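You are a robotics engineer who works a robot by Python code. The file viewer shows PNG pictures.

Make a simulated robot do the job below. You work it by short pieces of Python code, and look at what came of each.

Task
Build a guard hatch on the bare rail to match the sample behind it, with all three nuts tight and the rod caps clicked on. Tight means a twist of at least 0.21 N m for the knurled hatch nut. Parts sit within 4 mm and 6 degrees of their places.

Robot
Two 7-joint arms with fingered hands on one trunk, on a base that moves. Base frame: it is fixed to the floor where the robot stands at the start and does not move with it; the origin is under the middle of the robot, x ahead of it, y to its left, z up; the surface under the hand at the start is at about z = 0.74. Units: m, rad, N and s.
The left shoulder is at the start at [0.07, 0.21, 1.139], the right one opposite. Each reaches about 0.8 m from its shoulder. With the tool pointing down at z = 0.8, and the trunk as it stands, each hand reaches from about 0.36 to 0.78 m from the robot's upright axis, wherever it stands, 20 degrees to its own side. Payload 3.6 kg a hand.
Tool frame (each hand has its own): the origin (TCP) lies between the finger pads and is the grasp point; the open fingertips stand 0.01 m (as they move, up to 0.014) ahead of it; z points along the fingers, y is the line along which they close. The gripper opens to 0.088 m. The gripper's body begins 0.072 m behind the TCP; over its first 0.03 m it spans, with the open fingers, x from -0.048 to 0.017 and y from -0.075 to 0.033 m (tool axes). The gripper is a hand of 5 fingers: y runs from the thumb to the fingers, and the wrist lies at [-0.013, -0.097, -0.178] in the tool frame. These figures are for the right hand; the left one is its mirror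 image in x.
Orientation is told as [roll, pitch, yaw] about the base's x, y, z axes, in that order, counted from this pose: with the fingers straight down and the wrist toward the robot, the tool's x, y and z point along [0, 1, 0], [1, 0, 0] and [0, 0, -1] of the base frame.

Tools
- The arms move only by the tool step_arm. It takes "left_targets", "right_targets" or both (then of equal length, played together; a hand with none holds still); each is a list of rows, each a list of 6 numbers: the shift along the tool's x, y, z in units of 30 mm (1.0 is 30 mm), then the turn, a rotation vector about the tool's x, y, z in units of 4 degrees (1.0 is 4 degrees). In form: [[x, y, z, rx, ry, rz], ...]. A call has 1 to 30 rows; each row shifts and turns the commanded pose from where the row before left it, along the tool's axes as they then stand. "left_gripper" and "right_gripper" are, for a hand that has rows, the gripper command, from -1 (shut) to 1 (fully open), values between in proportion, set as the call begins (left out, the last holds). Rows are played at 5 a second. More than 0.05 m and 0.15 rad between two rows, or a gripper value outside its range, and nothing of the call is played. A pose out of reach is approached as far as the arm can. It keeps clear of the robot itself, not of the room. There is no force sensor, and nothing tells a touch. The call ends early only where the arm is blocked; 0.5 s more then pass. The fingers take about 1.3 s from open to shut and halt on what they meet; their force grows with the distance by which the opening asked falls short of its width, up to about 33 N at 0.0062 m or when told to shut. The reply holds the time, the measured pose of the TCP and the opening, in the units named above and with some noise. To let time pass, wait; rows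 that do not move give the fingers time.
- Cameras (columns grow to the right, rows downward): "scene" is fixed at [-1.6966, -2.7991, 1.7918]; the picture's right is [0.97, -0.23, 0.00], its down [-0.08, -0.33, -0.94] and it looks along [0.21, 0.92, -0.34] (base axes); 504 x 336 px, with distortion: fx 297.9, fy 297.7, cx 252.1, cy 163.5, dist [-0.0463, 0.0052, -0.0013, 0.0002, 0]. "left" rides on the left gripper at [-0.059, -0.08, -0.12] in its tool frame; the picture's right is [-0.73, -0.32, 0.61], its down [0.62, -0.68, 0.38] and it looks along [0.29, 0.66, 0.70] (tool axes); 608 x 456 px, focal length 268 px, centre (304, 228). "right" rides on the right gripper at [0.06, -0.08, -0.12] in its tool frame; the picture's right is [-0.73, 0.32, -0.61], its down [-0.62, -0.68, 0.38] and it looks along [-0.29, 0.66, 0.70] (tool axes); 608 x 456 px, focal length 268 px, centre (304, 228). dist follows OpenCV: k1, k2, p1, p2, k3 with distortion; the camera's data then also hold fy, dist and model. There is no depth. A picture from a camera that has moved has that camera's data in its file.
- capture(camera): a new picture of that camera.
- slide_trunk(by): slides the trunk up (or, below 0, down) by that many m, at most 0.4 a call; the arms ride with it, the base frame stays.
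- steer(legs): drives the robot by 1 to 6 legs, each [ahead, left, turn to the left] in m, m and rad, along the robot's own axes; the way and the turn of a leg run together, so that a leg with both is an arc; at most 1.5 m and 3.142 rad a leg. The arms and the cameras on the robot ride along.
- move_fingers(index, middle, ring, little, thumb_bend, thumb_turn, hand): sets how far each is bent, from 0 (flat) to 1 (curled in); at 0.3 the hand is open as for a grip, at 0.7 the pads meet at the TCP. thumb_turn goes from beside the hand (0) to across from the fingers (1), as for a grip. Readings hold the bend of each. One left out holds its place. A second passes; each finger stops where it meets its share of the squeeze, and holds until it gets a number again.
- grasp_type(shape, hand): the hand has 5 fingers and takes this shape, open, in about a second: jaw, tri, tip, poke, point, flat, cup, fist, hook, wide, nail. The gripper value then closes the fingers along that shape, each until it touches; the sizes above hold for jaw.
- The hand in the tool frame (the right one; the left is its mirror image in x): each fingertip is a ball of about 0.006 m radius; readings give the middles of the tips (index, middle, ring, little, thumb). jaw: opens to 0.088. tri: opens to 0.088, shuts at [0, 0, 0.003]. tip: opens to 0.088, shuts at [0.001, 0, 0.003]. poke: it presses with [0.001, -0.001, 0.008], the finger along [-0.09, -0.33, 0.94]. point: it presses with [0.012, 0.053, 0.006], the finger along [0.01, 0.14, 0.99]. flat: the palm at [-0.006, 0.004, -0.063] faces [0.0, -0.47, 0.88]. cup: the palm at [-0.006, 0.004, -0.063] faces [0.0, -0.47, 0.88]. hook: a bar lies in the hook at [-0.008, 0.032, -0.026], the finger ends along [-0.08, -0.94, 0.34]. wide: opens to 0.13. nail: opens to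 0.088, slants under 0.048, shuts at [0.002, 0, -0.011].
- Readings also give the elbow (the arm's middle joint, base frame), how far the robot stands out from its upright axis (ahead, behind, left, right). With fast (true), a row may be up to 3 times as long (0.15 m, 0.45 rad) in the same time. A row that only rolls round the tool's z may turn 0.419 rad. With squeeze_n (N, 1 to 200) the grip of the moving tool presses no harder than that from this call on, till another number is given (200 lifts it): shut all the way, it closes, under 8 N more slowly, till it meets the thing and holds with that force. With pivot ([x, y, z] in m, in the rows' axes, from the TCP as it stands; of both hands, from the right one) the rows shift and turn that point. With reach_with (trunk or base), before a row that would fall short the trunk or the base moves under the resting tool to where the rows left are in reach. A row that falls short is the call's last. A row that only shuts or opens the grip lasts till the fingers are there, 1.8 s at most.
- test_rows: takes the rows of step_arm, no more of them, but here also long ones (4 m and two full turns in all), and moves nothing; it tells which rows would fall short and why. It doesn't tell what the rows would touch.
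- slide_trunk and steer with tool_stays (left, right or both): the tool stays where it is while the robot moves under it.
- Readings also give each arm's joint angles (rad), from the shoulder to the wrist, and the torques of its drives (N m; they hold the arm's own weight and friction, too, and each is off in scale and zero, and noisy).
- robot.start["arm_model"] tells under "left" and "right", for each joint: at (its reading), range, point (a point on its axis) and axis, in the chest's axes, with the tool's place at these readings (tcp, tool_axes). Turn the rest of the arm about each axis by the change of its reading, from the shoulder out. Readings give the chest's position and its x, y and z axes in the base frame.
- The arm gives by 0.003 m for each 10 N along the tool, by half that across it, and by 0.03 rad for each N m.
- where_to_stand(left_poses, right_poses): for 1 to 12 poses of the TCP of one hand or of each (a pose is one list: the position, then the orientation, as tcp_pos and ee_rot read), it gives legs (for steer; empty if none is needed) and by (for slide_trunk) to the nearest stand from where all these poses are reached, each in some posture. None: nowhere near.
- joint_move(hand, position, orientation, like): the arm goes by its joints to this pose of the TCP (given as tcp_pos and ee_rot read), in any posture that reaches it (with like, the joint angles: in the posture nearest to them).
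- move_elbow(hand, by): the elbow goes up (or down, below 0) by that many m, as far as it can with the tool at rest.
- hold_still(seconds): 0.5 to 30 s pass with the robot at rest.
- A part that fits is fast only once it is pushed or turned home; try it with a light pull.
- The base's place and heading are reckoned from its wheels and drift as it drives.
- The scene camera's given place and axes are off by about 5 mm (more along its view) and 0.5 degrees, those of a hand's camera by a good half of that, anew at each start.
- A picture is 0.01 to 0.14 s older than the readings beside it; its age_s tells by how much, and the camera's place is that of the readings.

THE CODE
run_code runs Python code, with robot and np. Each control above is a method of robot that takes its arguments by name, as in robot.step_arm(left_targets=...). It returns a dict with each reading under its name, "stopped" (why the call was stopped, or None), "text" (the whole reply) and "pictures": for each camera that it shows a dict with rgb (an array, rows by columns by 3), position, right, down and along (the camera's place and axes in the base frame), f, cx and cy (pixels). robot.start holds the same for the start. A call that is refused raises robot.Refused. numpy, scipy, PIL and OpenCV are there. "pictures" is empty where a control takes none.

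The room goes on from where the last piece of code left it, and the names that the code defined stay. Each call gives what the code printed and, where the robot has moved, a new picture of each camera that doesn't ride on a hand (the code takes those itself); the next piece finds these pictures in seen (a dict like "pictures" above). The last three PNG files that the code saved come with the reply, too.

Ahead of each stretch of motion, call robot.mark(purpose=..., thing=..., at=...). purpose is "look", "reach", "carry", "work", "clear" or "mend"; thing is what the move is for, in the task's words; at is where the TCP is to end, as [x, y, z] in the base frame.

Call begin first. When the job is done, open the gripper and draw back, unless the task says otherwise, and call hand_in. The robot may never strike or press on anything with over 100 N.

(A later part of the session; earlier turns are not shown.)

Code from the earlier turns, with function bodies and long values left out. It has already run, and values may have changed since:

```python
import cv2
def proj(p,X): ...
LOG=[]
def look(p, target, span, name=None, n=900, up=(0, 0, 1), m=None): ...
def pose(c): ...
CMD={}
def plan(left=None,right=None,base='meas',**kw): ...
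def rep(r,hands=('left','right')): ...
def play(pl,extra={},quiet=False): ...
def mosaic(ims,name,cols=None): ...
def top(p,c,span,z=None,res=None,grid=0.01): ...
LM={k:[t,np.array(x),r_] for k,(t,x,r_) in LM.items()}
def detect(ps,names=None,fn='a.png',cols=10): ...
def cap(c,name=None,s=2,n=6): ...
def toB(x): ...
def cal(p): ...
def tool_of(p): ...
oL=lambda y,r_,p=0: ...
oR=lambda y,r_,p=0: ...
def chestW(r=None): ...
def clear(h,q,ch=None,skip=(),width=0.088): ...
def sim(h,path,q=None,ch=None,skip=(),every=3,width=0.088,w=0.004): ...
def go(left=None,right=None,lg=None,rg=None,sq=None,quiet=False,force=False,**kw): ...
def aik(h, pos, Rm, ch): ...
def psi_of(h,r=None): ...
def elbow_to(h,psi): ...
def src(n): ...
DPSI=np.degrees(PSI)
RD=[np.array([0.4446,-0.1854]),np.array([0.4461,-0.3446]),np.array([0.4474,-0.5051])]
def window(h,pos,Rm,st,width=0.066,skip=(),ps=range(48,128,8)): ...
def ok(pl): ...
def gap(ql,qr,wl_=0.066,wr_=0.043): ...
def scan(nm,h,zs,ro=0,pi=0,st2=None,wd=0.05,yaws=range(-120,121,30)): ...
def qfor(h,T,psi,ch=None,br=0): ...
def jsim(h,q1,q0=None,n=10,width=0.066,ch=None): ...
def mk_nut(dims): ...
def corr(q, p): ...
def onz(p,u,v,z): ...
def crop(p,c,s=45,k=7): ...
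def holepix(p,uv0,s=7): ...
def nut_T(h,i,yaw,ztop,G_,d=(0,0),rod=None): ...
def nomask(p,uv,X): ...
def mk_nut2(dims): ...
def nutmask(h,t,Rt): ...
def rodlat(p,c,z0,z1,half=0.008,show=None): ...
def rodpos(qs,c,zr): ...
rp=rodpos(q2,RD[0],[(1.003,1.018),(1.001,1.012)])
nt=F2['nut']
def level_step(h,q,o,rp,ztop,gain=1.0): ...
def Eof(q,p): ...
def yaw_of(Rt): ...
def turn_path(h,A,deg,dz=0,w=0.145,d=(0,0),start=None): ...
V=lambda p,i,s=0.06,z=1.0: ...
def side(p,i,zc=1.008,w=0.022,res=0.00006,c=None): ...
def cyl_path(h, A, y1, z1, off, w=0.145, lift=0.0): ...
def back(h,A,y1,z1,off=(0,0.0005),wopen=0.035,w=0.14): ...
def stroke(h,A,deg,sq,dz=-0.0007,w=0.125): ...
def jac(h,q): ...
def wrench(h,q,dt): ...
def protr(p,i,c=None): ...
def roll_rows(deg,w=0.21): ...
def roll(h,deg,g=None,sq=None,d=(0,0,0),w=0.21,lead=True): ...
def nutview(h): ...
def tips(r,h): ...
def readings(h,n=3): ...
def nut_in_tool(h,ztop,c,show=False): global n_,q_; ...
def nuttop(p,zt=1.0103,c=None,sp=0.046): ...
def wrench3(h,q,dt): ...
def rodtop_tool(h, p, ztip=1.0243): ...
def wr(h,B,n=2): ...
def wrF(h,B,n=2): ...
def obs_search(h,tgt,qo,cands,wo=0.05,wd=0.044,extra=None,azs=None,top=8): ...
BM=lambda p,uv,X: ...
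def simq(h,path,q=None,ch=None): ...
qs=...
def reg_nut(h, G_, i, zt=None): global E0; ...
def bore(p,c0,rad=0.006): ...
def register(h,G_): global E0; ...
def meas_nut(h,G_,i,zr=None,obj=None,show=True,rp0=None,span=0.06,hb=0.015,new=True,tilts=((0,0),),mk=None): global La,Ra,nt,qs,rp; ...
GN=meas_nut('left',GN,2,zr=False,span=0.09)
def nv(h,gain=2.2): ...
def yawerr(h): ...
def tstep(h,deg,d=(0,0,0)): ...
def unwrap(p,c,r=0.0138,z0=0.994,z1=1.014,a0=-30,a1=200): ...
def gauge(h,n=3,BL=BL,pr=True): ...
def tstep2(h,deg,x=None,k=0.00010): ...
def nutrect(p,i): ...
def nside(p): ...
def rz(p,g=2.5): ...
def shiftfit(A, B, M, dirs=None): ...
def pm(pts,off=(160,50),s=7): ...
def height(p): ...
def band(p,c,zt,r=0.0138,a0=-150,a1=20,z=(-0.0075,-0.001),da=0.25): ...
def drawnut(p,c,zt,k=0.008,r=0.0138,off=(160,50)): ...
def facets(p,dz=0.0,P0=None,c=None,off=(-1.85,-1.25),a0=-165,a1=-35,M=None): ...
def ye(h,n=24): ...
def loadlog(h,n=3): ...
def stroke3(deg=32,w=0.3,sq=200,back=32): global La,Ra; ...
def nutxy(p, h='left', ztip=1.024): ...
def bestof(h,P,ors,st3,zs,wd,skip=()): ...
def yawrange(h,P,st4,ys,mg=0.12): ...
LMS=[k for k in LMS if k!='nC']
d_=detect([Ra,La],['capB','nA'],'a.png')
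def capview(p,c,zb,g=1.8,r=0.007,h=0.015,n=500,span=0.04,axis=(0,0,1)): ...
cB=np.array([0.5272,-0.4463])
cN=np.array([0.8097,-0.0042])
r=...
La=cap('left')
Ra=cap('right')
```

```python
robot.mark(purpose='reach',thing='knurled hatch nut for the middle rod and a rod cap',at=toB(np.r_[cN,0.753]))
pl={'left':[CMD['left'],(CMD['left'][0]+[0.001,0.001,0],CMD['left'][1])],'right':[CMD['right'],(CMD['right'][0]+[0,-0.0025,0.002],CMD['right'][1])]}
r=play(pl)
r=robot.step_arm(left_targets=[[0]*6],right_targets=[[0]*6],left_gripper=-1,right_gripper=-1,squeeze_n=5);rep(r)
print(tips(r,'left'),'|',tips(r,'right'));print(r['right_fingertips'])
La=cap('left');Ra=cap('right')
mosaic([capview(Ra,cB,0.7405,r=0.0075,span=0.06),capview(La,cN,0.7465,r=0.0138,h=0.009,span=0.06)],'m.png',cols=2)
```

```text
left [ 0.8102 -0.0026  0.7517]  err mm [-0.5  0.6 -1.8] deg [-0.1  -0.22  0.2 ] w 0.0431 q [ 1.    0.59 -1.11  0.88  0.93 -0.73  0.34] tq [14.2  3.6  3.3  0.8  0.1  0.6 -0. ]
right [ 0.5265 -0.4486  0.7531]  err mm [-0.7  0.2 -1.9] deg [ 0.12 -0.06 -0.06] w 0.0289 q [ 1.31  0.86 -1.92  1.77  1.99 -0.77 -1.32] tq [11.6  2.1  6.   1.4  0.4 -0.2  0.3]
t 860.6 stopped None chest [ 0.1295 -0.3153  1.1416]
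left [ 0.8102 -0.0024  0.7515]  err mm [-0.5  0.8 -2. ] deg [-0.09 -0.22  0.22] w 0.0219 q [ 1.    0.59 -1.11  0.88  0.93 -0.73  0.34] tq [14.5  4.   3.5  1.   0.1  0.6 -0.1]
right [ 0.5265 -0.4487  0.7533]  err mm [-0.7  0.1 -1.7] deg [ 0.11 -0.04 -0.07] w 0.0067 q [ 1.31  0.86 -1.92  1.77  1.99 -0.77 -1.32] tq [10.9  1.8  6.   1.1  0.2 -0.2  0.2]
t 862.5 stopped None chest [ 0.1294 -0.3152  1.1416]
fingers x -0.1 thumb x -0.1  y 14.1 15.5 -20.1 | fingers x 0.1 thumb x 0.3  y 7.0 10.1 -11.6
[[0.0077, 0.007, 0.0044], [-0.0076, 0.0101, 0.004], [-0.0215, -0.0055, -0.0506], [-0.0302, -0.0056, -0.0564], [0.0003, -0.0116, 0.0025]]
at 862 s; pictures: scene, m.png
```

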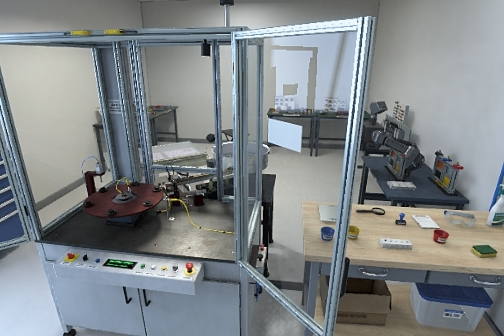

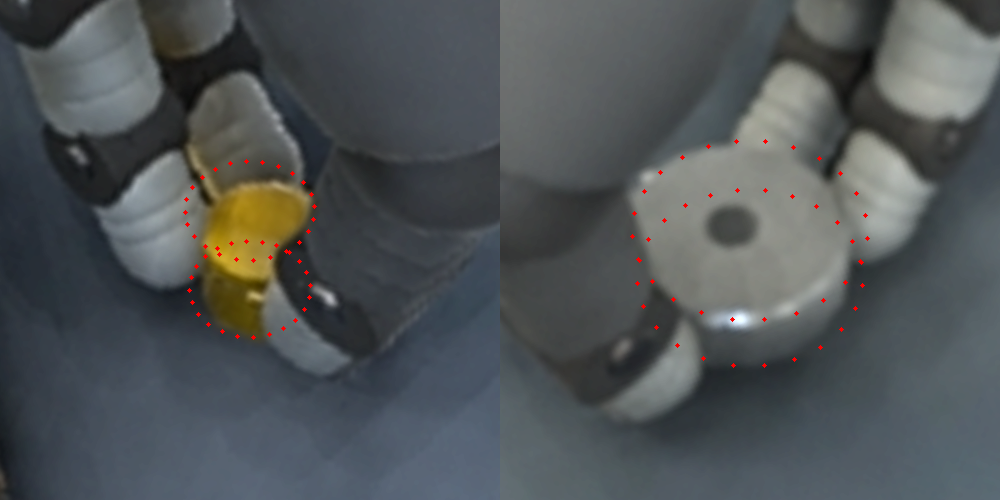

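```python
LMS=[k for k in LMS if k not in('nA','capB')]
robot.mark(purpose='carry',thing='knurled hatch nut for the middle rod and a rod cap',at=toB(np.r_[RD[1],1.045]))
pL,RL_=CMD['left'];pR,RR_=CMD['right']
r=go(left=[(pL+[0,0,0.018],RL_,0.01),(np.array([0.79,-0.01,0.81]),RL_,0.02)],right=[(pR+[0.002,0,0.016],RR_,0.01),(np.array([0.551,-0.450,0.81]),RR_,0.02)],base='cmd',smooth=0.006)
La=cap('left');Ra=cap('right');m1=[nv('left',1.5),nv('right',1.5)]
qR=np.array(r['right_joint angles']);c_,R_=chestW()
w=min(clear('right',qR,(c_+[0,0,dz],R_),width=0.01)[0] for dz in np.arange(0,0.27,0.02));print(w,tips(r,'left'),'|',tips(r,'right'))
if w[0]>0.015 and r['left_width']>0.018 and r['right_width']>0.004:
    r=robot.slide_trunk(by=0.26);CMD.clear();rep(r)
La=cap('left');Ra=cap('right');mosaic(m1+[nv('left',1.5),nv('right',1.5)],'m.png',cols=2)
```

```text
left [ 0.7909 -0.0082  0.8088]  err mm [ 0.9  1.8 -1.2] deg [-0.07 -0.2   0.19] w 0.0218 q [ 1.    0.74 -1.09  1.19  0.87 -0.89  0.49] tq [14.   4.9  4.4  1.6  0.1  0.5 -0.1]
right [ 0.5507 -0.4501  0.8097]  err mm [-0.3 -0.1 -0.3] deg [ 0.13 -0.04  0.03] w 0.0068 q [ 1.41  0.87 -1.87  1.78  2.05 -0.88 -1.28] tq [12.4  1.2  6.4  0.6  0.3 -0.1  0.2]
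t 864.3 stopped None chest [ 0.1311 -0.314   1.1435]
(0.025, 'f_red', 'cam') fingers x -0.1 thumb x -0.1  y 14.1 15.5 -20.1 | fingers x -0.2 thumb x 0.3  y 7.8 10.4 -11.6
left [ 0.7904 -0.0084  1.0679]  w 0.0197 q [ 1.02  0.75 -1.12  1.2   0.89 -0.89  0.5 ] tq [13.1  4.7  4.5  1.6 -0.   0.6 -0.1]
right [ 0.5502 -0.4503  1.0679]  w 0.0078 q [ 1.44  0.87 -1.9   1.78  2.06 -0.87 -1.29] tq [12.2  1.8  6.3  1.1  0.3 -0.1  0.3]
t 868.1 stopped None chest [ 0.1311 -0.3142  1.3989]
at 868 s; pictures: scene, m.png
```

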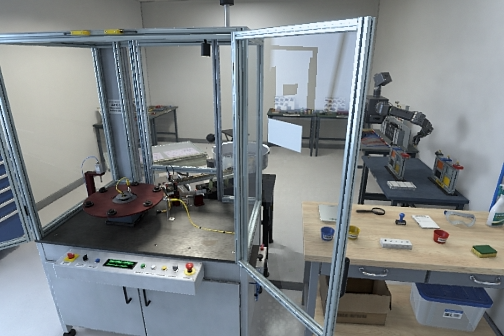

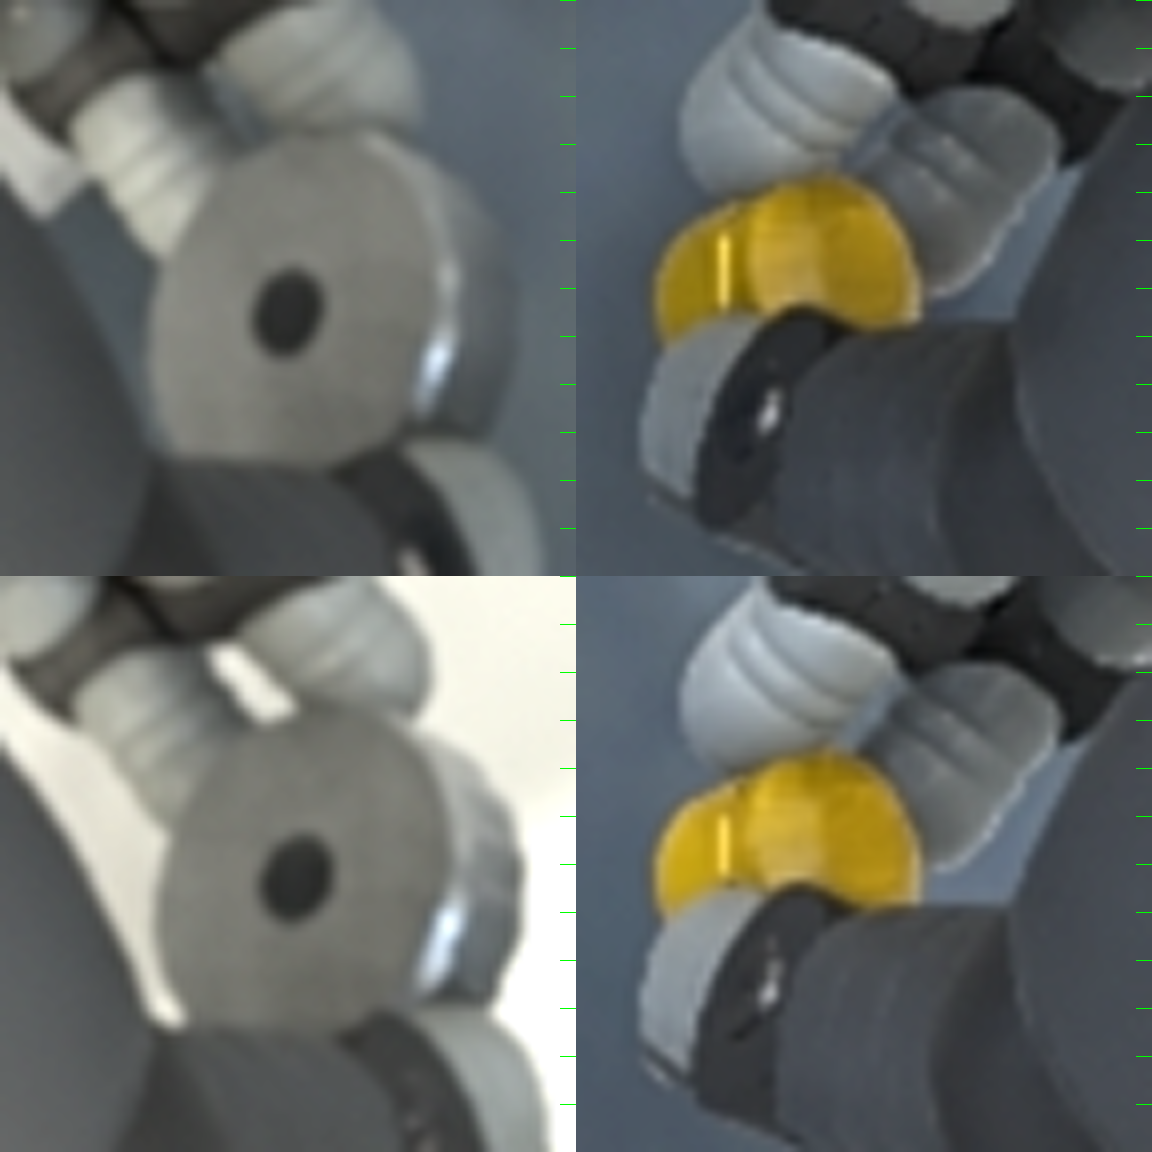

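```python
cp_,cR=chestW();hd=np.degrees(np.arctan2(cR[1,0],cR[0,0]));st=tuple(cp_)+(hd,)
GA=(np.array([0.0,-0.0028,-0.0035]),GN[1])
TLh=nut_T('left',1,-25,1.047,GA);TRo=(np.array([0.515,-0.470,1.018]),oR(60,0,0));print(TLh[0])
pl=plan(left=[(np.array([0.56,-0.25,1.075]),oL(-18,0,0)),(TLh[0]+[0.01,0.008,0.012],TLh[1],0.03),TLh+(0.012,)],right=[TRo],v=0.045,w=0.13);print(len(pl['left']))
ql=sim('left',pl['left'],every=4,width=0.022,skip=('rod2',));qr=sim('right',pl['right'],every=4,width=0.01)
QL=simq('left',pl['left']);QR=simq('right',pl['right']);print([gap(a,b,0.022,0.01) for a,b in list(zip(QL,QR))[::3]]);print(ok(pl))
for y in range(-15,-200,-20):
    print(y,end=' ');window('left',np.r_[RD[1],1.008],oL(y,0,0),st,width=0.036,skip=('rod2','f_blue','hatch'),ps=range(32,128,12))
pth=[(np.r_[RD[1],1.008],oL(y,0,0)) for y in range(-25,-196,-5)];QS=simq('left',pth,ql)
for k in range(0,len(pth),4): print(-25-5*k,QS[k].round(2),gap(QS[k],qr,0.036,0.01))
```

```text
[ 0.4486 -0.3458  1.0435]
16
0 [ 0.79  -0.008  1.068] q [ 1.03  0.74 -1.12  1.19  0.89 -0.89  0.49] err 0.000 elbow [0.41 0.09 1.28] (0.062, 'wall', 'kn')
4 [ 0.69  -0.113  1.071] q [ 0.91  0.85 -1.17  1.77  0.67 -1.06  0.83] err 0.000 elbow [0.38 0.11 1.27] (0.159, 'wall', 'kn')
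8 [ 0.568 -0.241  1.074] q [ 0.89  0.72 -1.34  2.17  0.45 -1.33  1.11] err 0.000 elbow [0.4  0.08 1.25] (0.11, 'f_black', 'thumb')
12 [ 0.476 -0.323  1.059] q [ 1.    0.49 -1.69  2.27  0.3  -1.41  1.4 ] err 0.023 elbow [0.44 0.02 1.24] (0.058, 'f_blue', 'thumb')
15 [ 0.449 -0.346  1.043] q [ 1.18  0.34 -1.95  2.25  0.32 -1.41  1.66] err 0.019 elbow [ 0.47 -0.03  1.28] (0.04, 'f_blue', 'fing')
worst [((0.04, 'fing', 15), 'f_blue'), ((0.049, 'fing', 15), 'hatch'), ((0.062, 'kn', 0), 'wall'), ((0.101, 'thumb', 9), 'f_black')]
0 [ 0.55  -0.45   1.068] q [ 1.41  0.88 -1.85  1.78  2.05 -0.9  -1.29] err 0.000 elbow [ 0.41 -0.74  1.36] (0.096, 'f_red', 'fing')
4 [ 0.542 -0.455  1.056] q [ 1.3   0.96 -1.77  1.86  1.87 -0.79 -1.04] err 0.000 elbow [ 0.39 -0.76  1.34] (0.083, 'f_red', 'fing')
8 [ 0.531 -0.461  1.041] q [ 1.2   1.04 -1.73  1.97  1.62 -0.65 -0.69] err 0.000 elbow [ 0.36 -0.77  1.33] (0.063, 'f_red', 'thumb')
12 [ 0.521 -0.467  1.026] q [ 1.08  1.1  -1.67  2.06  1.24 -0.57 -0.23] err 0.000 elbow [ 0.34 -0.78  1.32] (0.043, 'f_red', 'thumb')
15 [ 0.515 -0.47   1.018] q [ 0.98  1.12 -1.61  2.1   0.99 -0.58  0.06] err 0.000 elbow [ 0.33 -0.79  1.31] (0.033, 'f_red', 'thumb')
worst [((0.033, 'thumb', 15), 'f_red'), ((0.042, 'thumb', 15), 'nut3'), ((0.044, 'thumb', 15), 'hatch'), ((0.055, 'thumb', 15), 'rod3')]
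[(0.311, 'upper', 'upper'), (0.281, 'cam', 'kn'), (0.208, 'cam', 'kn'), (0.152, 'fing', 'kn'), (0.09, 'fing', 'kn'), (0.089, 'fing', 'kn')]
True
-15 32:-0.19/118f 44:-0.21/115f 56:-0.21/119f 68:-0.19/119f 80:-0.15/119f 92:-0.09/119f 104:-0.02/119f 116:0.06/119f
-35 32:0.03/113f 44:0.04/113f 56:0.06/114f 68:0.09/114f 80:0.13/113f 92:0.17/113f 104:0.22/113f 116:0.18/113f
-55 32:0.16/109f 44:0.22/110f 56:0.28/110f 68:0.34/110f 80:0.35/110f 92:0.35/110f 104:0.34/110f 116:0.20/109f
-75 32:0.16/103f 44:0.26/108t 56:0.38/108t 68:0.42/108t 80:0.42/108t 92:0.42/108t 104:0.39/108t 116:0.23/108t
-95 32:0.05/95f 44:0.20/102f 56:0.34/107t 68:0.50/107t 80:0.52/107t 92:0.52/107t 104:0.44/107t 116:0.27/107t
-115 32:-0.10/89f 44:0.06/101f 56:0.22/102c 68:0.38/102c 80:0.55/102c 92:0.64/103c 104:0.48/103c 116:0.30/103c
-135 32:-0.27/86f 44:-0.12/101f 56:0.04/103c 68:0.21/103c 80:0.37/103c 92:0.53/104c 104:0.51/104c 116:0.33/104c
-155 32:-0.44/86f 44:-0.30/101f 56:-0.14/114k 68:0.01/114k 80:0.16/114k 92:0.31/114k 104:0.46/114k 116:0.35/114k
-175 32:-0.61/88f 44:-0.47/103f 56:-0.32/114k 68:-0.18/114k 80:-0.03/115k 92:0.11/115k 104:0.24/115k 116:0.36/115k
-195 32:-0.75/91f 44:-0.62/105f 56:-0.49/119f 68:-0.35/119f 80:-0.21/119f 92:-0.07/119f 104:0.06/119f 116:0.18/119f
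-25 [ 1.12  0.33 -2.01  2.17  0.23 -1.41  1.68] (0.092, 'kn', 'kn')
-45 [ 1.17  0.43 -2.02  2.18  0.25 -1.12  1.37] (0.092, 'kn', 'kn')
-65 [ 1.23  0.48 -2.02  2.13  0.41 -0.82  0.98] (0.093, 'kn', 'kn')
-85 [ 1.35  0.46 -2.1   2.05  0.73 -0.53  0.52] (0.082, 'kn', 'kn')
-105 [ 1.6   0.26 -2.36  1.94  1.41 -0.2  -0.19] (0.074, 'kn', 'kn')
-125 [ 1.37  0.36 -2.04  1.81  1.83 -0.64 -1.02] (0.071, 'kn', 'kn')
-145 [ 1.25  0.32 -1.87  1.68  1.87 -0.99 -1.37] (0.073, 'kn', 'kn')
-165 [ 1.24  0.21 -1.85  1.56  1.92 -1.21 -1.66] (0.071, 'palm', 'kn')
-185 [ 1.29  0.09 -1.93  1.47  1.96 -1.36 -1.94] (0.06, 'ring', 'kn')
at 868 s; pictures: scene
```

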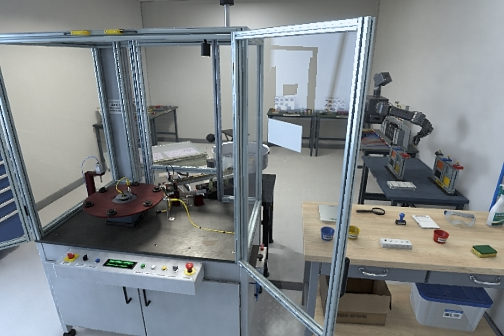

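```python
TLh=nut_T('left',1,-40,1.047,GA)
robot.mark(purpose='carry',thing='knurled hatch nut for the middle rod',at=toB(TLh[0]))
r=go(left=[(np.array([0.56,-0.25,1.075]),oL(-28,0,0)),(TLh[0]+[0.01,0.008,0.012],TLh[1],0.03),TLh+(0.012,)],right=[TRo],v=0.045,w=0.13)
print(psi_of('left'),psi_of('right'))
E0=np.zeros((2,6));Ra=cap('right','r.png',2,n=8);La=cap('left',n=8)
GA2=register('left',GA)
GN=meas_nut('left',GA2,1,new=False,tilts=[(a,b) for a in(-5,0,5) for b in(-5,0,5)])
```

```text
left [ 0.4466 -0.3452  1.0468]  err mm [-1.6  1.2  3.3] deg [ 0.1   0.15 -0.1 ] w 0.0228 q [ 0.7   0.49 -1.47  2.27  0.24 -1.4   0.94] tq [ 7.6  1.4  3.5  3.  -0.1  0.3 -0.1]
right [ 0.5146 -0.4696  1.0189]  err mm [-0.4  0.4  0.9] deg [ 0.09  0.25 -0.03] w 0.0073 q [ 1.29  1.08 -1.99  2.11  0.9  -0.46  0.26] tq [ 8.4  2.6  5.5  1.7 -0.1  0.2  0.2]
t 872.4 stopped None chest [ 0.1292 -0.3142  1.3999]
(0, 56, 0.02) (0, 104, 0.41)
register [ 2.2 -0.3 -0.1] -60 -58
[(73, [0.6, 3.2]), (73, [0.8, 3.6]), (73, [0.5, 3.2]), (73, [0.5, 3.0]), (72, [0.6, 3.0])]
[ 0.4477 -0.3447  1.0507] tilt [0.6 3.2] in tool [-0.0002 -0.0013 -0.0039]
rod lat [(np.float64(0.7), 5.9), (np.float64(0.3), 5.5)] -> [ 0.4468 -0.345 ]
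bottom off [0.  0.4] z 1.0357
at 872 s; pictures: scene, r.png, b.png
```

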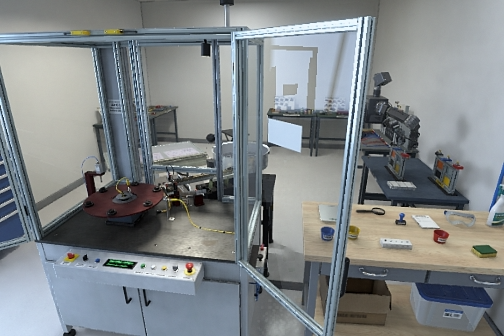

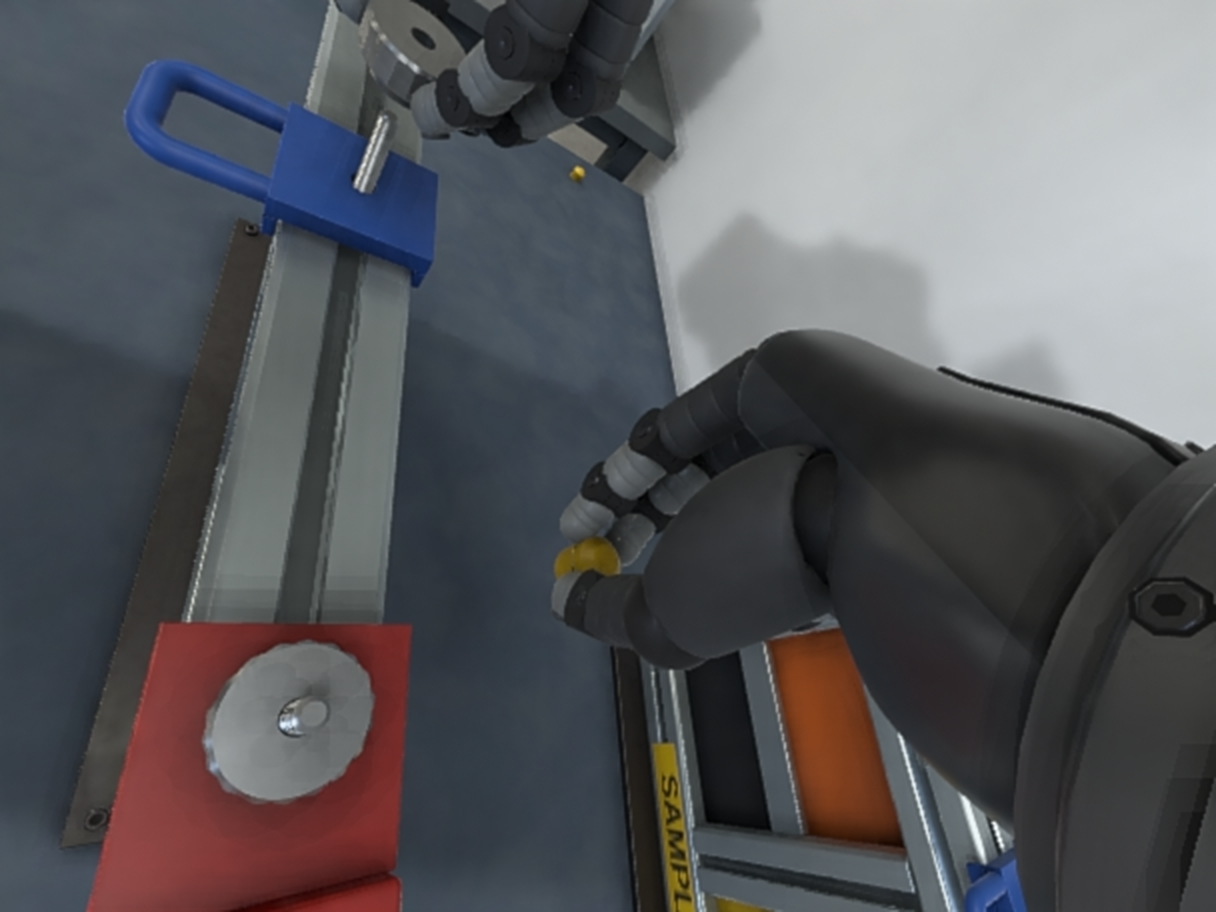

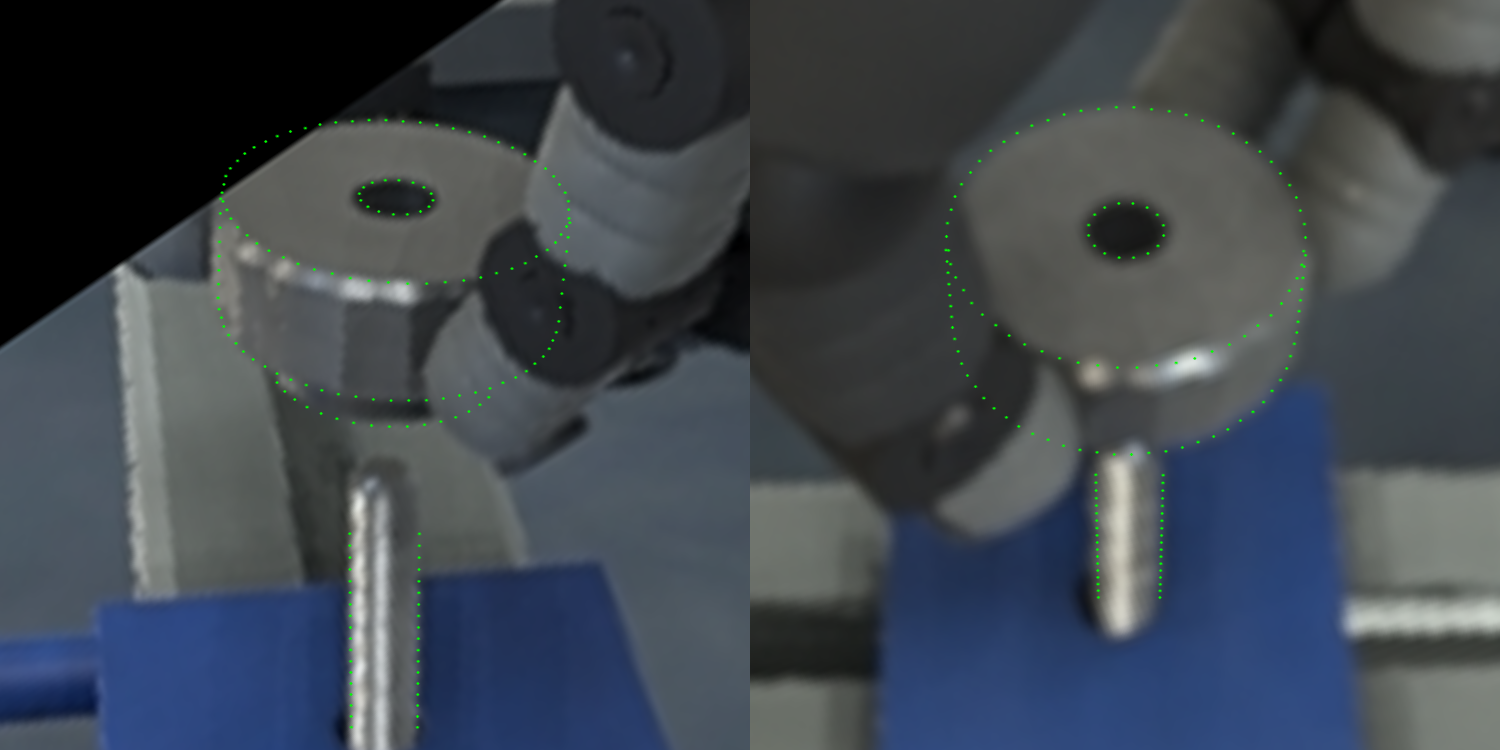

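```python
robot.mark(purpose='carry',thing='knurled hatch nut for the middle rod',at=toB(np.r_[RD[1],1.037]))
r=elbow_to('left',92)
E0=np.zeros((2,6));Ra=cap('right',n=8);La=cap('left',n=8)
GA2=register('left',GN);GN=meas_nut('left',GA2,1,new=False,show=False)
T=level_step('left',qs[1],nt,rp,1.0425)
r=go(left=[T],base='cmd',v=0.006,w=0.03)
GN=meas_nut('left',GN,1)
```

```text
left [ 0.4465 -0.3451  1.0472]  err mm [-1.7  1.3  3.7] deg [ 0.07  0.15 -0.05] w 0.0221 q [ 1.28  0.4  -2.01  2.27  0.33 -1.23  1.49] tq [ 9.9  0.5  3.7  1.4 -0.2  0.1 -0.1]
t 873.9 stopped None chest [ 0.1295 -0.3143  1.4004]
(0, 92, 0.19)
register [ 2.  -0.2  0.1] -62 -54
[ 0.4475 -0.3443  1.051 ] tilt [-0.5  3. ] in tool [ 0.0001 -0.0013 -0.0036]
rod lat [(np.float64(0.8), 5.9), (np.float64(-0.1), 6.1)] -> [ 0.447  -0.3446]
bottom off [-0.3  0.1] z 1.0360
left [ 0.4453 -0.3451  1.038 ]  err mm [-2.6  1.5  2.9] deg [ 0.27  0.28 -0.17] w 0.0221 q [ 1.24  0.38 -2.04  2.26  0.25 -1.28  1.5 ] tq [ 9.   0.4  3.4  1.7 -0.3 -0.1 -0.1]
t 874.9 stopped None chest [ 0.1296 -0.3144  1.4004]
[ 0.4464 -0.3445  1.0419] tilt [-0.8  0.5] in tool [ 0.0001 -0.0013 -0.0035]
rod lat [(np.float64(0.6), 5.8), (np.float64(0.4), 5.4)] -> [ 0.4467 -0.345 ]
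bottom off [-0.4  0.3] z 1.0269
at 875 s; pictures: scene, b.png
```

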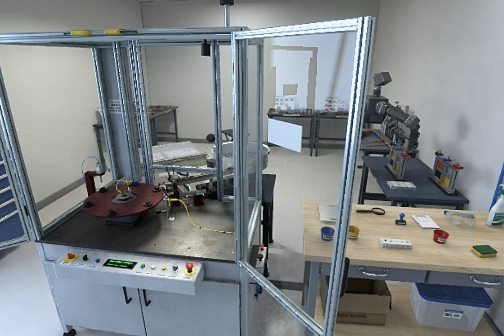

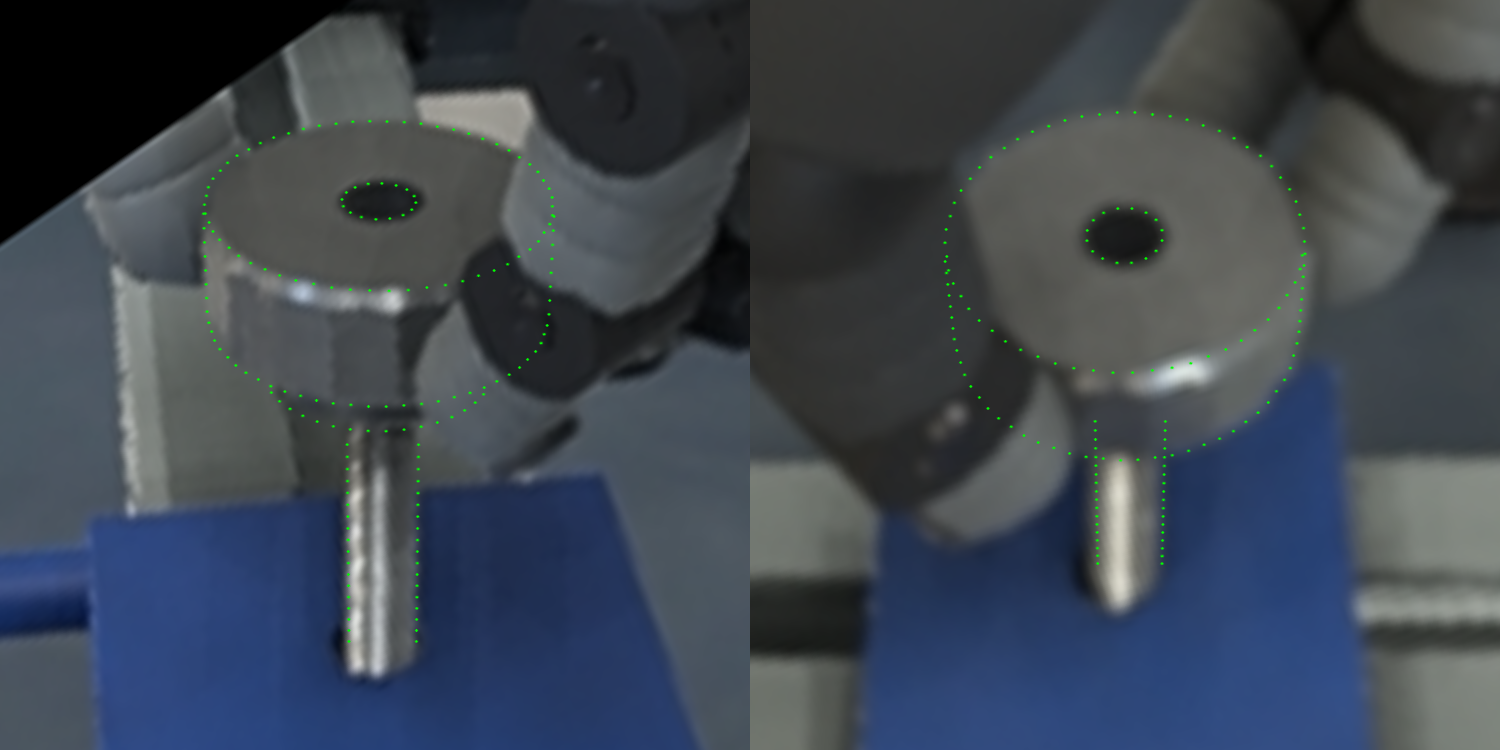

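```python
p0,R0_=CMD['left']
r=go(left=[(p0+[0.0005,0,-0.007],R0_)],base='cmd',v=0.003)
GN=meas_nut('left',GN,1)
```

```text
left [ 0.4468 -0.3468  1.0289]  err mm [-1.6 -0.2  0.9] deg [ 0.19  0.04 -0.29] w 0.0221 q [ 1.23  0.38 -2.04  2.24  0.23 -1.27  1.5 ] tq [ 9.3  0.   3.4  1.6 -0.3 -0.  -0.1]
t 876.1 stopped None chest [ 0.1293 -0.3143  1.4004]
[ 0.448  -0.346   1.0326] tilt [-3.7  1.2] in tool [ 0.0004 -0.0013 -0.0033]
rod lat [(np.float64(0.6), 5.9), (np.float64(-1.2), 6.0)] -> [ 0.4469 -0.3434]
bottom off [ 0.8 -3.6] z 1.0176
at 876 s; pictures: scene, b.png
```

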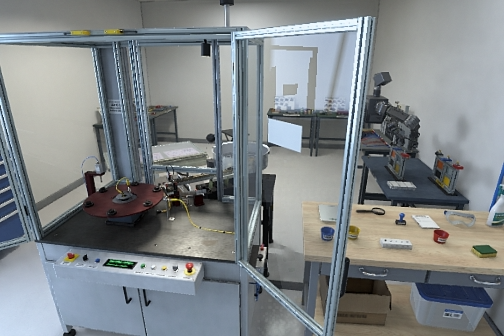

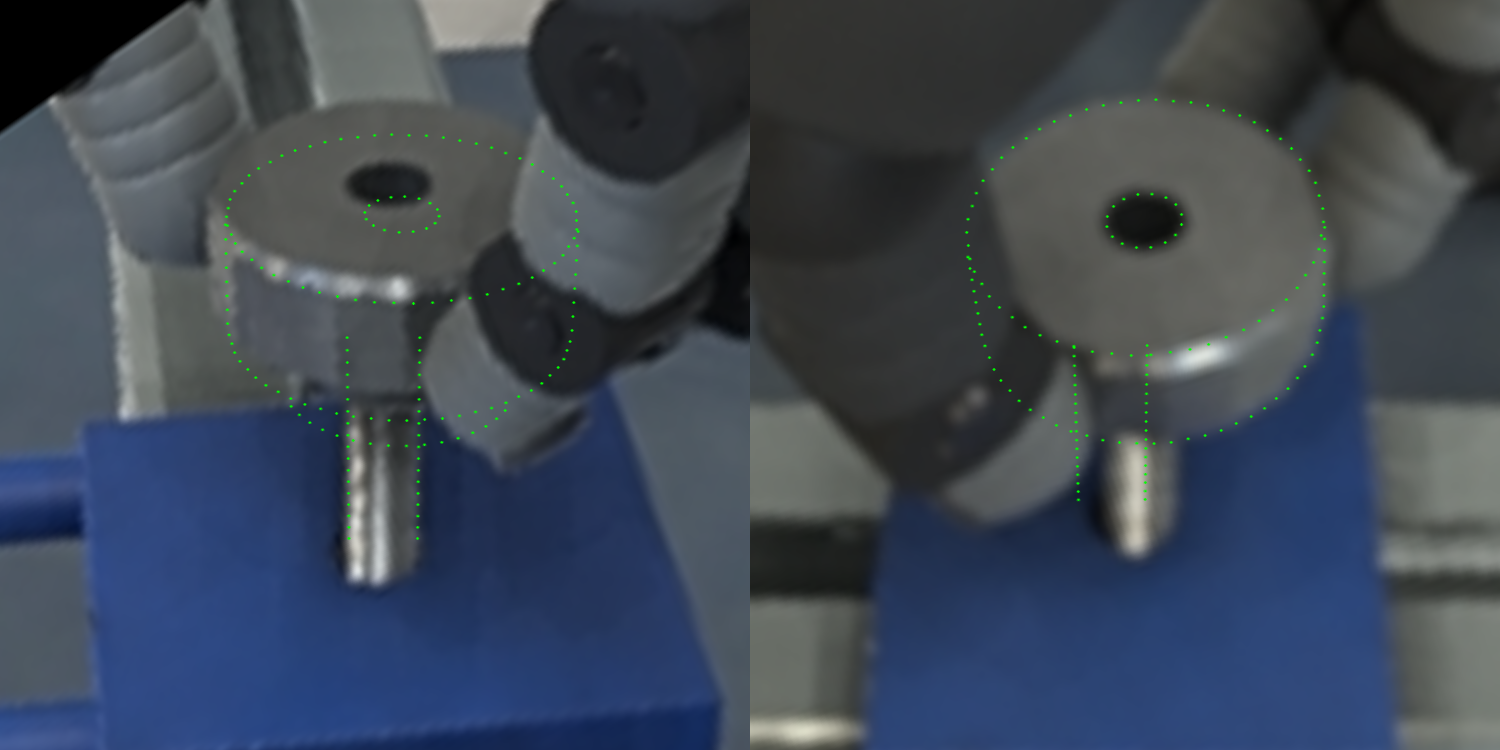

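```python
E0=np.zeros((2,6));GA2=register('left',(np.array([0.0001,-0.0013,-0.0035]),GA2[1]));GN=meas_nut('left',GA2,1,new=False,show=False,zr=False)
p0,R0_=CMD['left']
r=go(left=[(p0+[0,0,-0.0135],R0_)],base='cmd',v=0.004)
E0=np.zeros((2,6));Ra=cap('right',n=8);La=cap('left',n=8);tcp=pose('left')[0]
mosaic([side(Ra,1,zc=1.012,res=0.00007),side(La,1,zc=1.012,c=tcp,res=0.00007)],'m.png');print(tips(r,'left'))
```

```text
register [1.7 1.2 2.3] -67 -52
[ 0.4474 -0.3446  1.0346] tilt [-1.4  1. ] in tool [ 0.0003 -0.0013 -0.0034]
left [ 0.4458 -0.3461  1.0162]  err mm [-2.6  0.5  1.6] deg [ 0.16  0.13 -0.18] w 0.0221 q [ 1.21  0.37 -2.07  2.21  0.19 -1.24  1.51] tq [ 9.2  0.4  3.7  1.6 -0.4  0.  -0.1]
t 877.5 stopped None chest [ 0.1305 -0.3163  1.4033]
fingers x 0.2 thumb x 0.6  y 14.4 15.5 -20.3
at 877 s; pictures: scene, m.png
```

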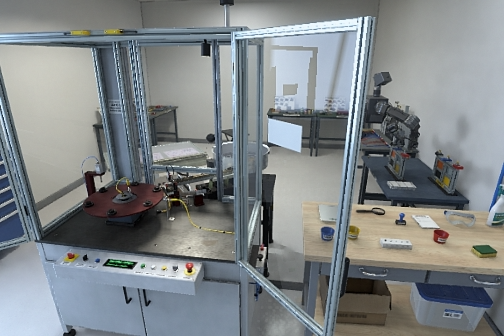

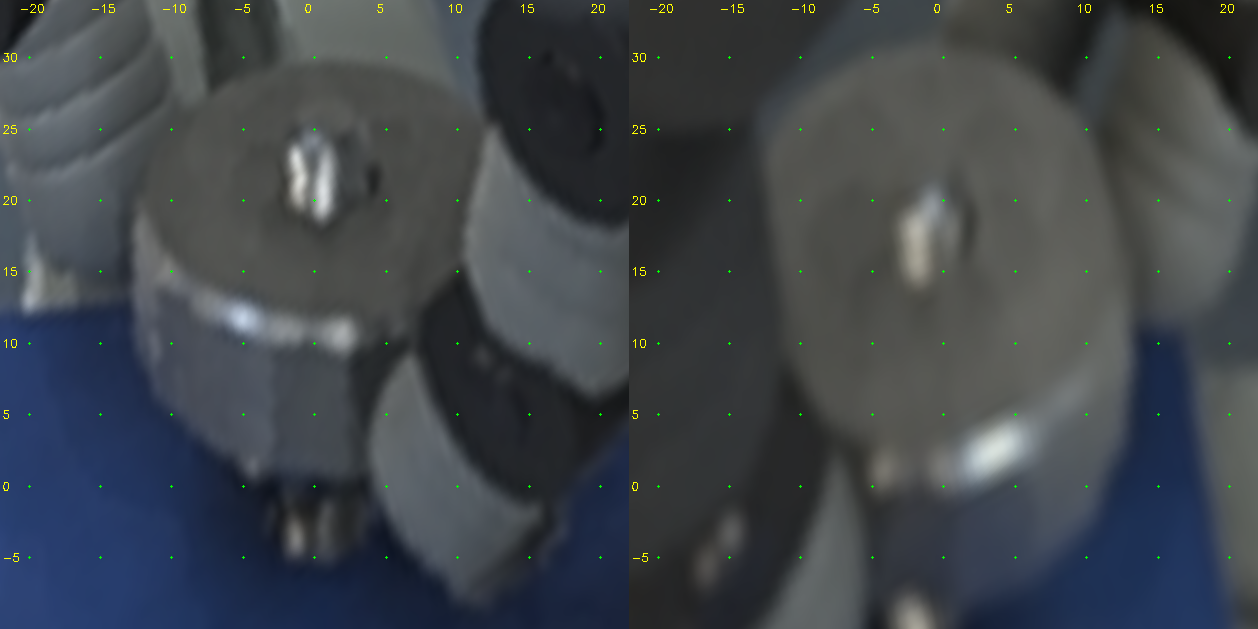

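```python
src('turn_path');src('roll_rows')
robot.mark(purpose='work',thing='knurled hatch nut on the middle rod',at=toB(np.r_[RD[1],1.010]))
p0,R0_=CMD['left']
r=go(left=[(p0+[0,0,-0.0072],R0_)],base='cmd',v=0.003,sq=8)
Ra=cap('right',n=8);La=cap('left',n=8);tcp=pose('left')[0];R2s=[Ra]
mosaic([side(Ra,1,zc=1.012,res=0.00007),side(La,1,zc=1.012,c=tcp,res=0.00007)],'m.png');print(tips(r,'left'),CMD['left'][0])
```

```text
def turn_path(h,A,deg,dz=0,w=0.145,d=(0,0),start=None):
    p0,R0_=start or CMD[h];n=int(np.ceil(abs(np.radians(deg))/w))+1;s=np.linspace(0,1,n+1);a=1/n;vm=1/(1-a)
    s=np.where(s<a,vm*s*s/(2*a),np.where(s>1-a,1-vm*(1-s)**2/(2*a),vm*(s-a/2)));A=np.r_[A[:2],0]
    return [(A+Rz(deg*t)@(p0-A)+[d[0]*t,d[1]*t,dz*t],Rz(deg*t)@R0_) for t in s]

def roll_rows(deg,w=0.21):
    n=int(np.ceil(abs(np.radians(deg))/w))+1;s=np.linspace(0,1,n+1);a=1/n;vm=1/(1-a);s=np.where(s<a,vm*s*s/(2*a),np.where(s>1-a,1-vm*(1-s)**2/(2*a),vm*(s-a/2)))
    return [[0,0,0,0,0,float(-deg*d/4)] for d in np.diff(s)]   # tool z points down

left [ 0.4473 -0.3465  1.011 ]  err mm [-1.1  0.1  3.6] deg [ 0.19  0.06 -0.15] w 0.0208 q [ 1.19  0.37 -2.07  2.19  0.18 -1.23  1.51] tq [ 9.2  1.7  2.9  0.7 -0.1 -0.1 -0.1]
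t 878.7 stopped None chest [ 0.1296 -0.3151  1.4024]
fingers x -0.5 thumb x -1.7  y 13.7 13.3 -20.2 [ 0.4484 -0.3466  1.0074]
at 879 s; pictures: scene, m.png
```

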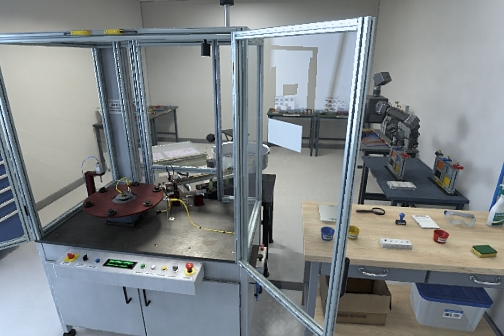

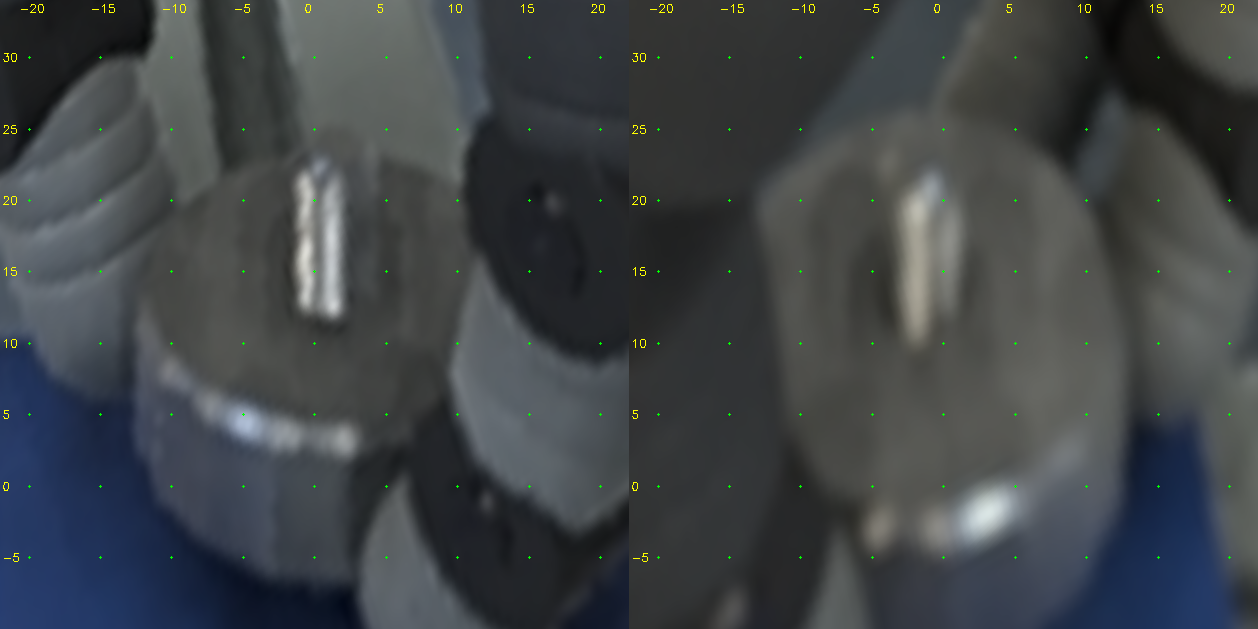

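```python
p0,R0_=CMD['left'];A2=(p0+R0_@np.array([0.0002,-0.0014,0]))[:2];print(A2,yaw_of(R0_))
pth=cyl_path('left',A2,-166,1.0078,(0.0,-0.001));QS=simq('left',pth);print(QS[::4].round(2));print(ok({'left':pth}))
robot.mark(purpose='work',thing='knurled hatch nut on the middle rod',at=toB(np.r_[RD[1],1.010]))
r=play({'left':pth},{'squeeze_n':9,'left_gripper':-1});print(tips(r,'left'),psi_of('left'))
La=cap('left');tcp=pose('left')[0];m1=side(La,1,zc=1.012,c=tcp,res=0.00007);Ra=cap('right');m2=side(Ra,1,zc=1.012,res=0.00007)
mosaic([m2,m1],'m.png')
```

```text
[ 0.4475 -0.3456] -40.04061784032777
[[ 1.16  0.38 -2.05  2.17  0.17 -1.22  1.48]
 [ 1.26  0.47 -2.08  2.12  0.34 -0.77  1.01]
 [ 1.58  0.28 -2.37  1.96  0.82 -0.2   0.44]
 [ 1.8  -0.09 -2.57  1.77  0.39  0.38  0.75]
 [ 1.69 -0.11 -2.51  1.56 -0.33  0.76  1.  ]]
True
left [ 0.4451 -0.3444  1.0103]  err mm [-1.4  1.4  2.5] deg [ 0.12  0.16 -0.03] w 0.0207 q [ 1.67 -0.06 -2.42  1.58 -0.5   0.82  1.08] tq [12.5  0.4  4.7 -2.   0.4 -1.7 -0.3]
t 882.7 stopped None chest [ 0.1289 -0.3149  1.3991]
fingers x -0.6 thumb x -0.8  y 14.2 15.7 -18.0 (1, 132, 0.16)
at 883 s; pictures: scene, m.png
```

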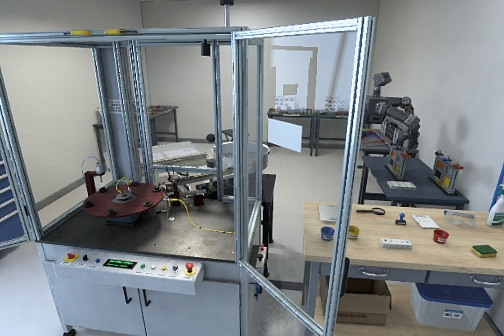

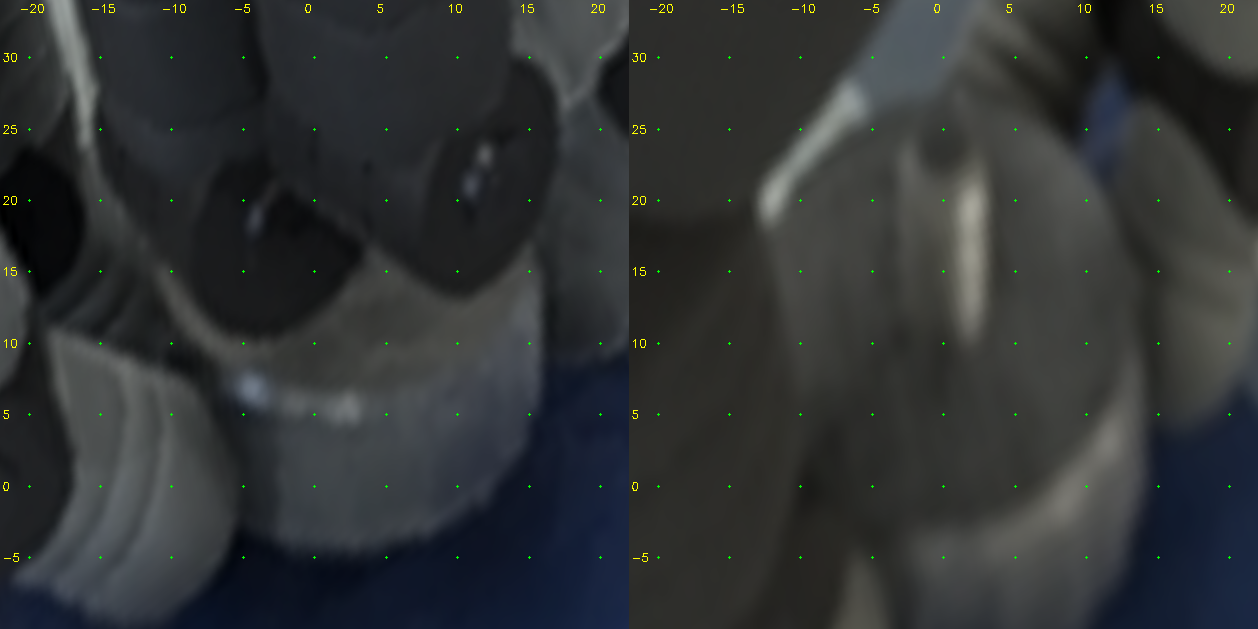

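```python
p0,R0_=CMD['left'];print(p0)
pth=cyl_path('left',A2,-40,1.0085,(0.0,-0.0005));QS=simq('left',pth);print(QS[::2].round(2));print(ok({'left':pth}))
print(robot.test_rows(left_targets=roll_rows(126))['text'][:600])
cp_,cR=chestW()
for y in range(-40,-241,-20):
    o=aik('left',cR.T@(np.r_[RD[1],1.008]-cp_),cR.T@oL(y,0,0),np.zeros(3));Q,M,E,Wc=o
    print(y,' '.join('%d:%.2f,%.2f(%.2f)'%(p,M[0,np.abs(DPSI-p).argmin()],M[1,np.abs(DPSI-p).argmin()],Q[0,np.abs(DPSI-p).argmin(),5]) for p in (76,88,100,112,124,132)))
```

```text
[ 0.4465 -0.3458  1.0078]
[[ 1.62 -0.04 -2.38  1.54 -0.57  0.86  1.12]
 [ 1.59  0.06 -2.32  1.61 -0.66  0.76  1.32]
 [ 1.58  0.15 -2.32  1.71 -0.73  0.58  1.57]
 [ 1.62  0.19 -2.37  1.81 -0.79  0.34  1.84]
 [ 1.72  0.12 -2.51  1.91 -0.72  0.03  2.05]
 [ 1.77  0.05 -2.57  2.01 -0.43 -0.25  2.03]
 [ 1.73  0.08 -2.56  2.08 -0.09 -0.49  1.89]
 [ 1.63  0.16 -2.46  2.14  0.13 -0.75  1.79]
 [ 1.47  0.24 -2.31  2.17  0.24 -1.04  1.77]]
True
every row is in reach
left fingertips at the last pose, as now bent (base frame): [[0.288, -0.503, 1.005], [0.302, -0.496, 1.006], [0.305, -0.474, 1.065], [0.313, -0.468, 1.068], [0.278, -0.47, 1.008]]
-40 76:0.19,-0.06(-1.22) 88:0.23,-0.04(-1.18) 100:0.28,-0.03(-1.14) 112:0.23,-0.03(-1.09) 124:0.11,-0.04(-1.04) 132:0.04,-0.06(-1.01)
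-60 76:0.37,0.13(-0.97) 88:0.37,0.09(-0.90) 100:0.37,0.03(-0.84) 112:0.25,-0.05(-0.78) 124:0.12,-0.15(-0.75) 132:0.04,-0.22(-0.74)
-80 76:0.44,0.09(-0.82) 88:0.44,0.29(-0.70) 100:0.44,0.34(-0.58) 112:0.29,0.18(-0.49) 124:0.14,-0.08(-0.43) 132:0.05,-0.28(-0.41)
-100 76:0.55,0.23(-0.83) 88:0.55,0.13(-0.67) 100:0.52,0.02(-0.50) 112:0.33,-0.13(-0.33) 124:0.17,0.17(-0.17) 132:0.08,0.08(-0.10)
-120 76:0.45,0.45(-0.96) 88:0.62,0.62(-0.80) 100:0.55,0.55(-0.63) 112:0.37,0.37(-0.46) 124:0.20,0.20(-0.31) 132:0.10,0.10(-0.24)
-140 76:0.26,0.26(-1.15) 88:0.42,0.42(-0.99) 100:0.57,0.57(-0.84) 112:0.40,0.40(-0.70) 124:0.23,0.23(-0.58) 132:0.13,0.13(-0.52)
-160 76:0.06,0.06(-1.35) 88:0.21,0.21(-1.21) 100:0.35,0.35(-1.07) 112:0.41,0.41(-0.94) 124:0.25,0.25(-0.83) 132:0.15,0.15(-0.77)
-180 76:-0.13,-0.13(-1.54) 88:0.01,0.01(-1.40) 100:0.14,0.14(-1.27) 112:0.27,0.27(-1.15) 124:0.26,0.26(-1.04) 132:0.16,0.16(-0.98)
-200 76:-0.30,-0.30(-1.71) 88:-0.16,-0.16(-1.57) 100:-0.03,-0.03(-1.44) 112:0.10,0.10(-1.32) 124:0.21,0.21(-1.21) 132:0.17,0.17(-1.14)
-220 76:-0.43,-0.43(-1.84) 88:-0.29,-0.29(-1.71) 100:-0.16,-0.16(-1.57) 112:-0.03,-0.03(-1.44) 124:0.09,0.09(-1.33) 132:0.11,0.11(-1.25)
-240 76:-0.53,-0.53(-1.95) 88:-0.39,-0.39(-1.81) 100:-0.25,-0.25(-1.67) 112:-0.12,-0.12(-1.53) 124:0.01,0.01(-1.40) 132:0.04,0.04(-1.32)
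at 883 s; pictures: scene
```

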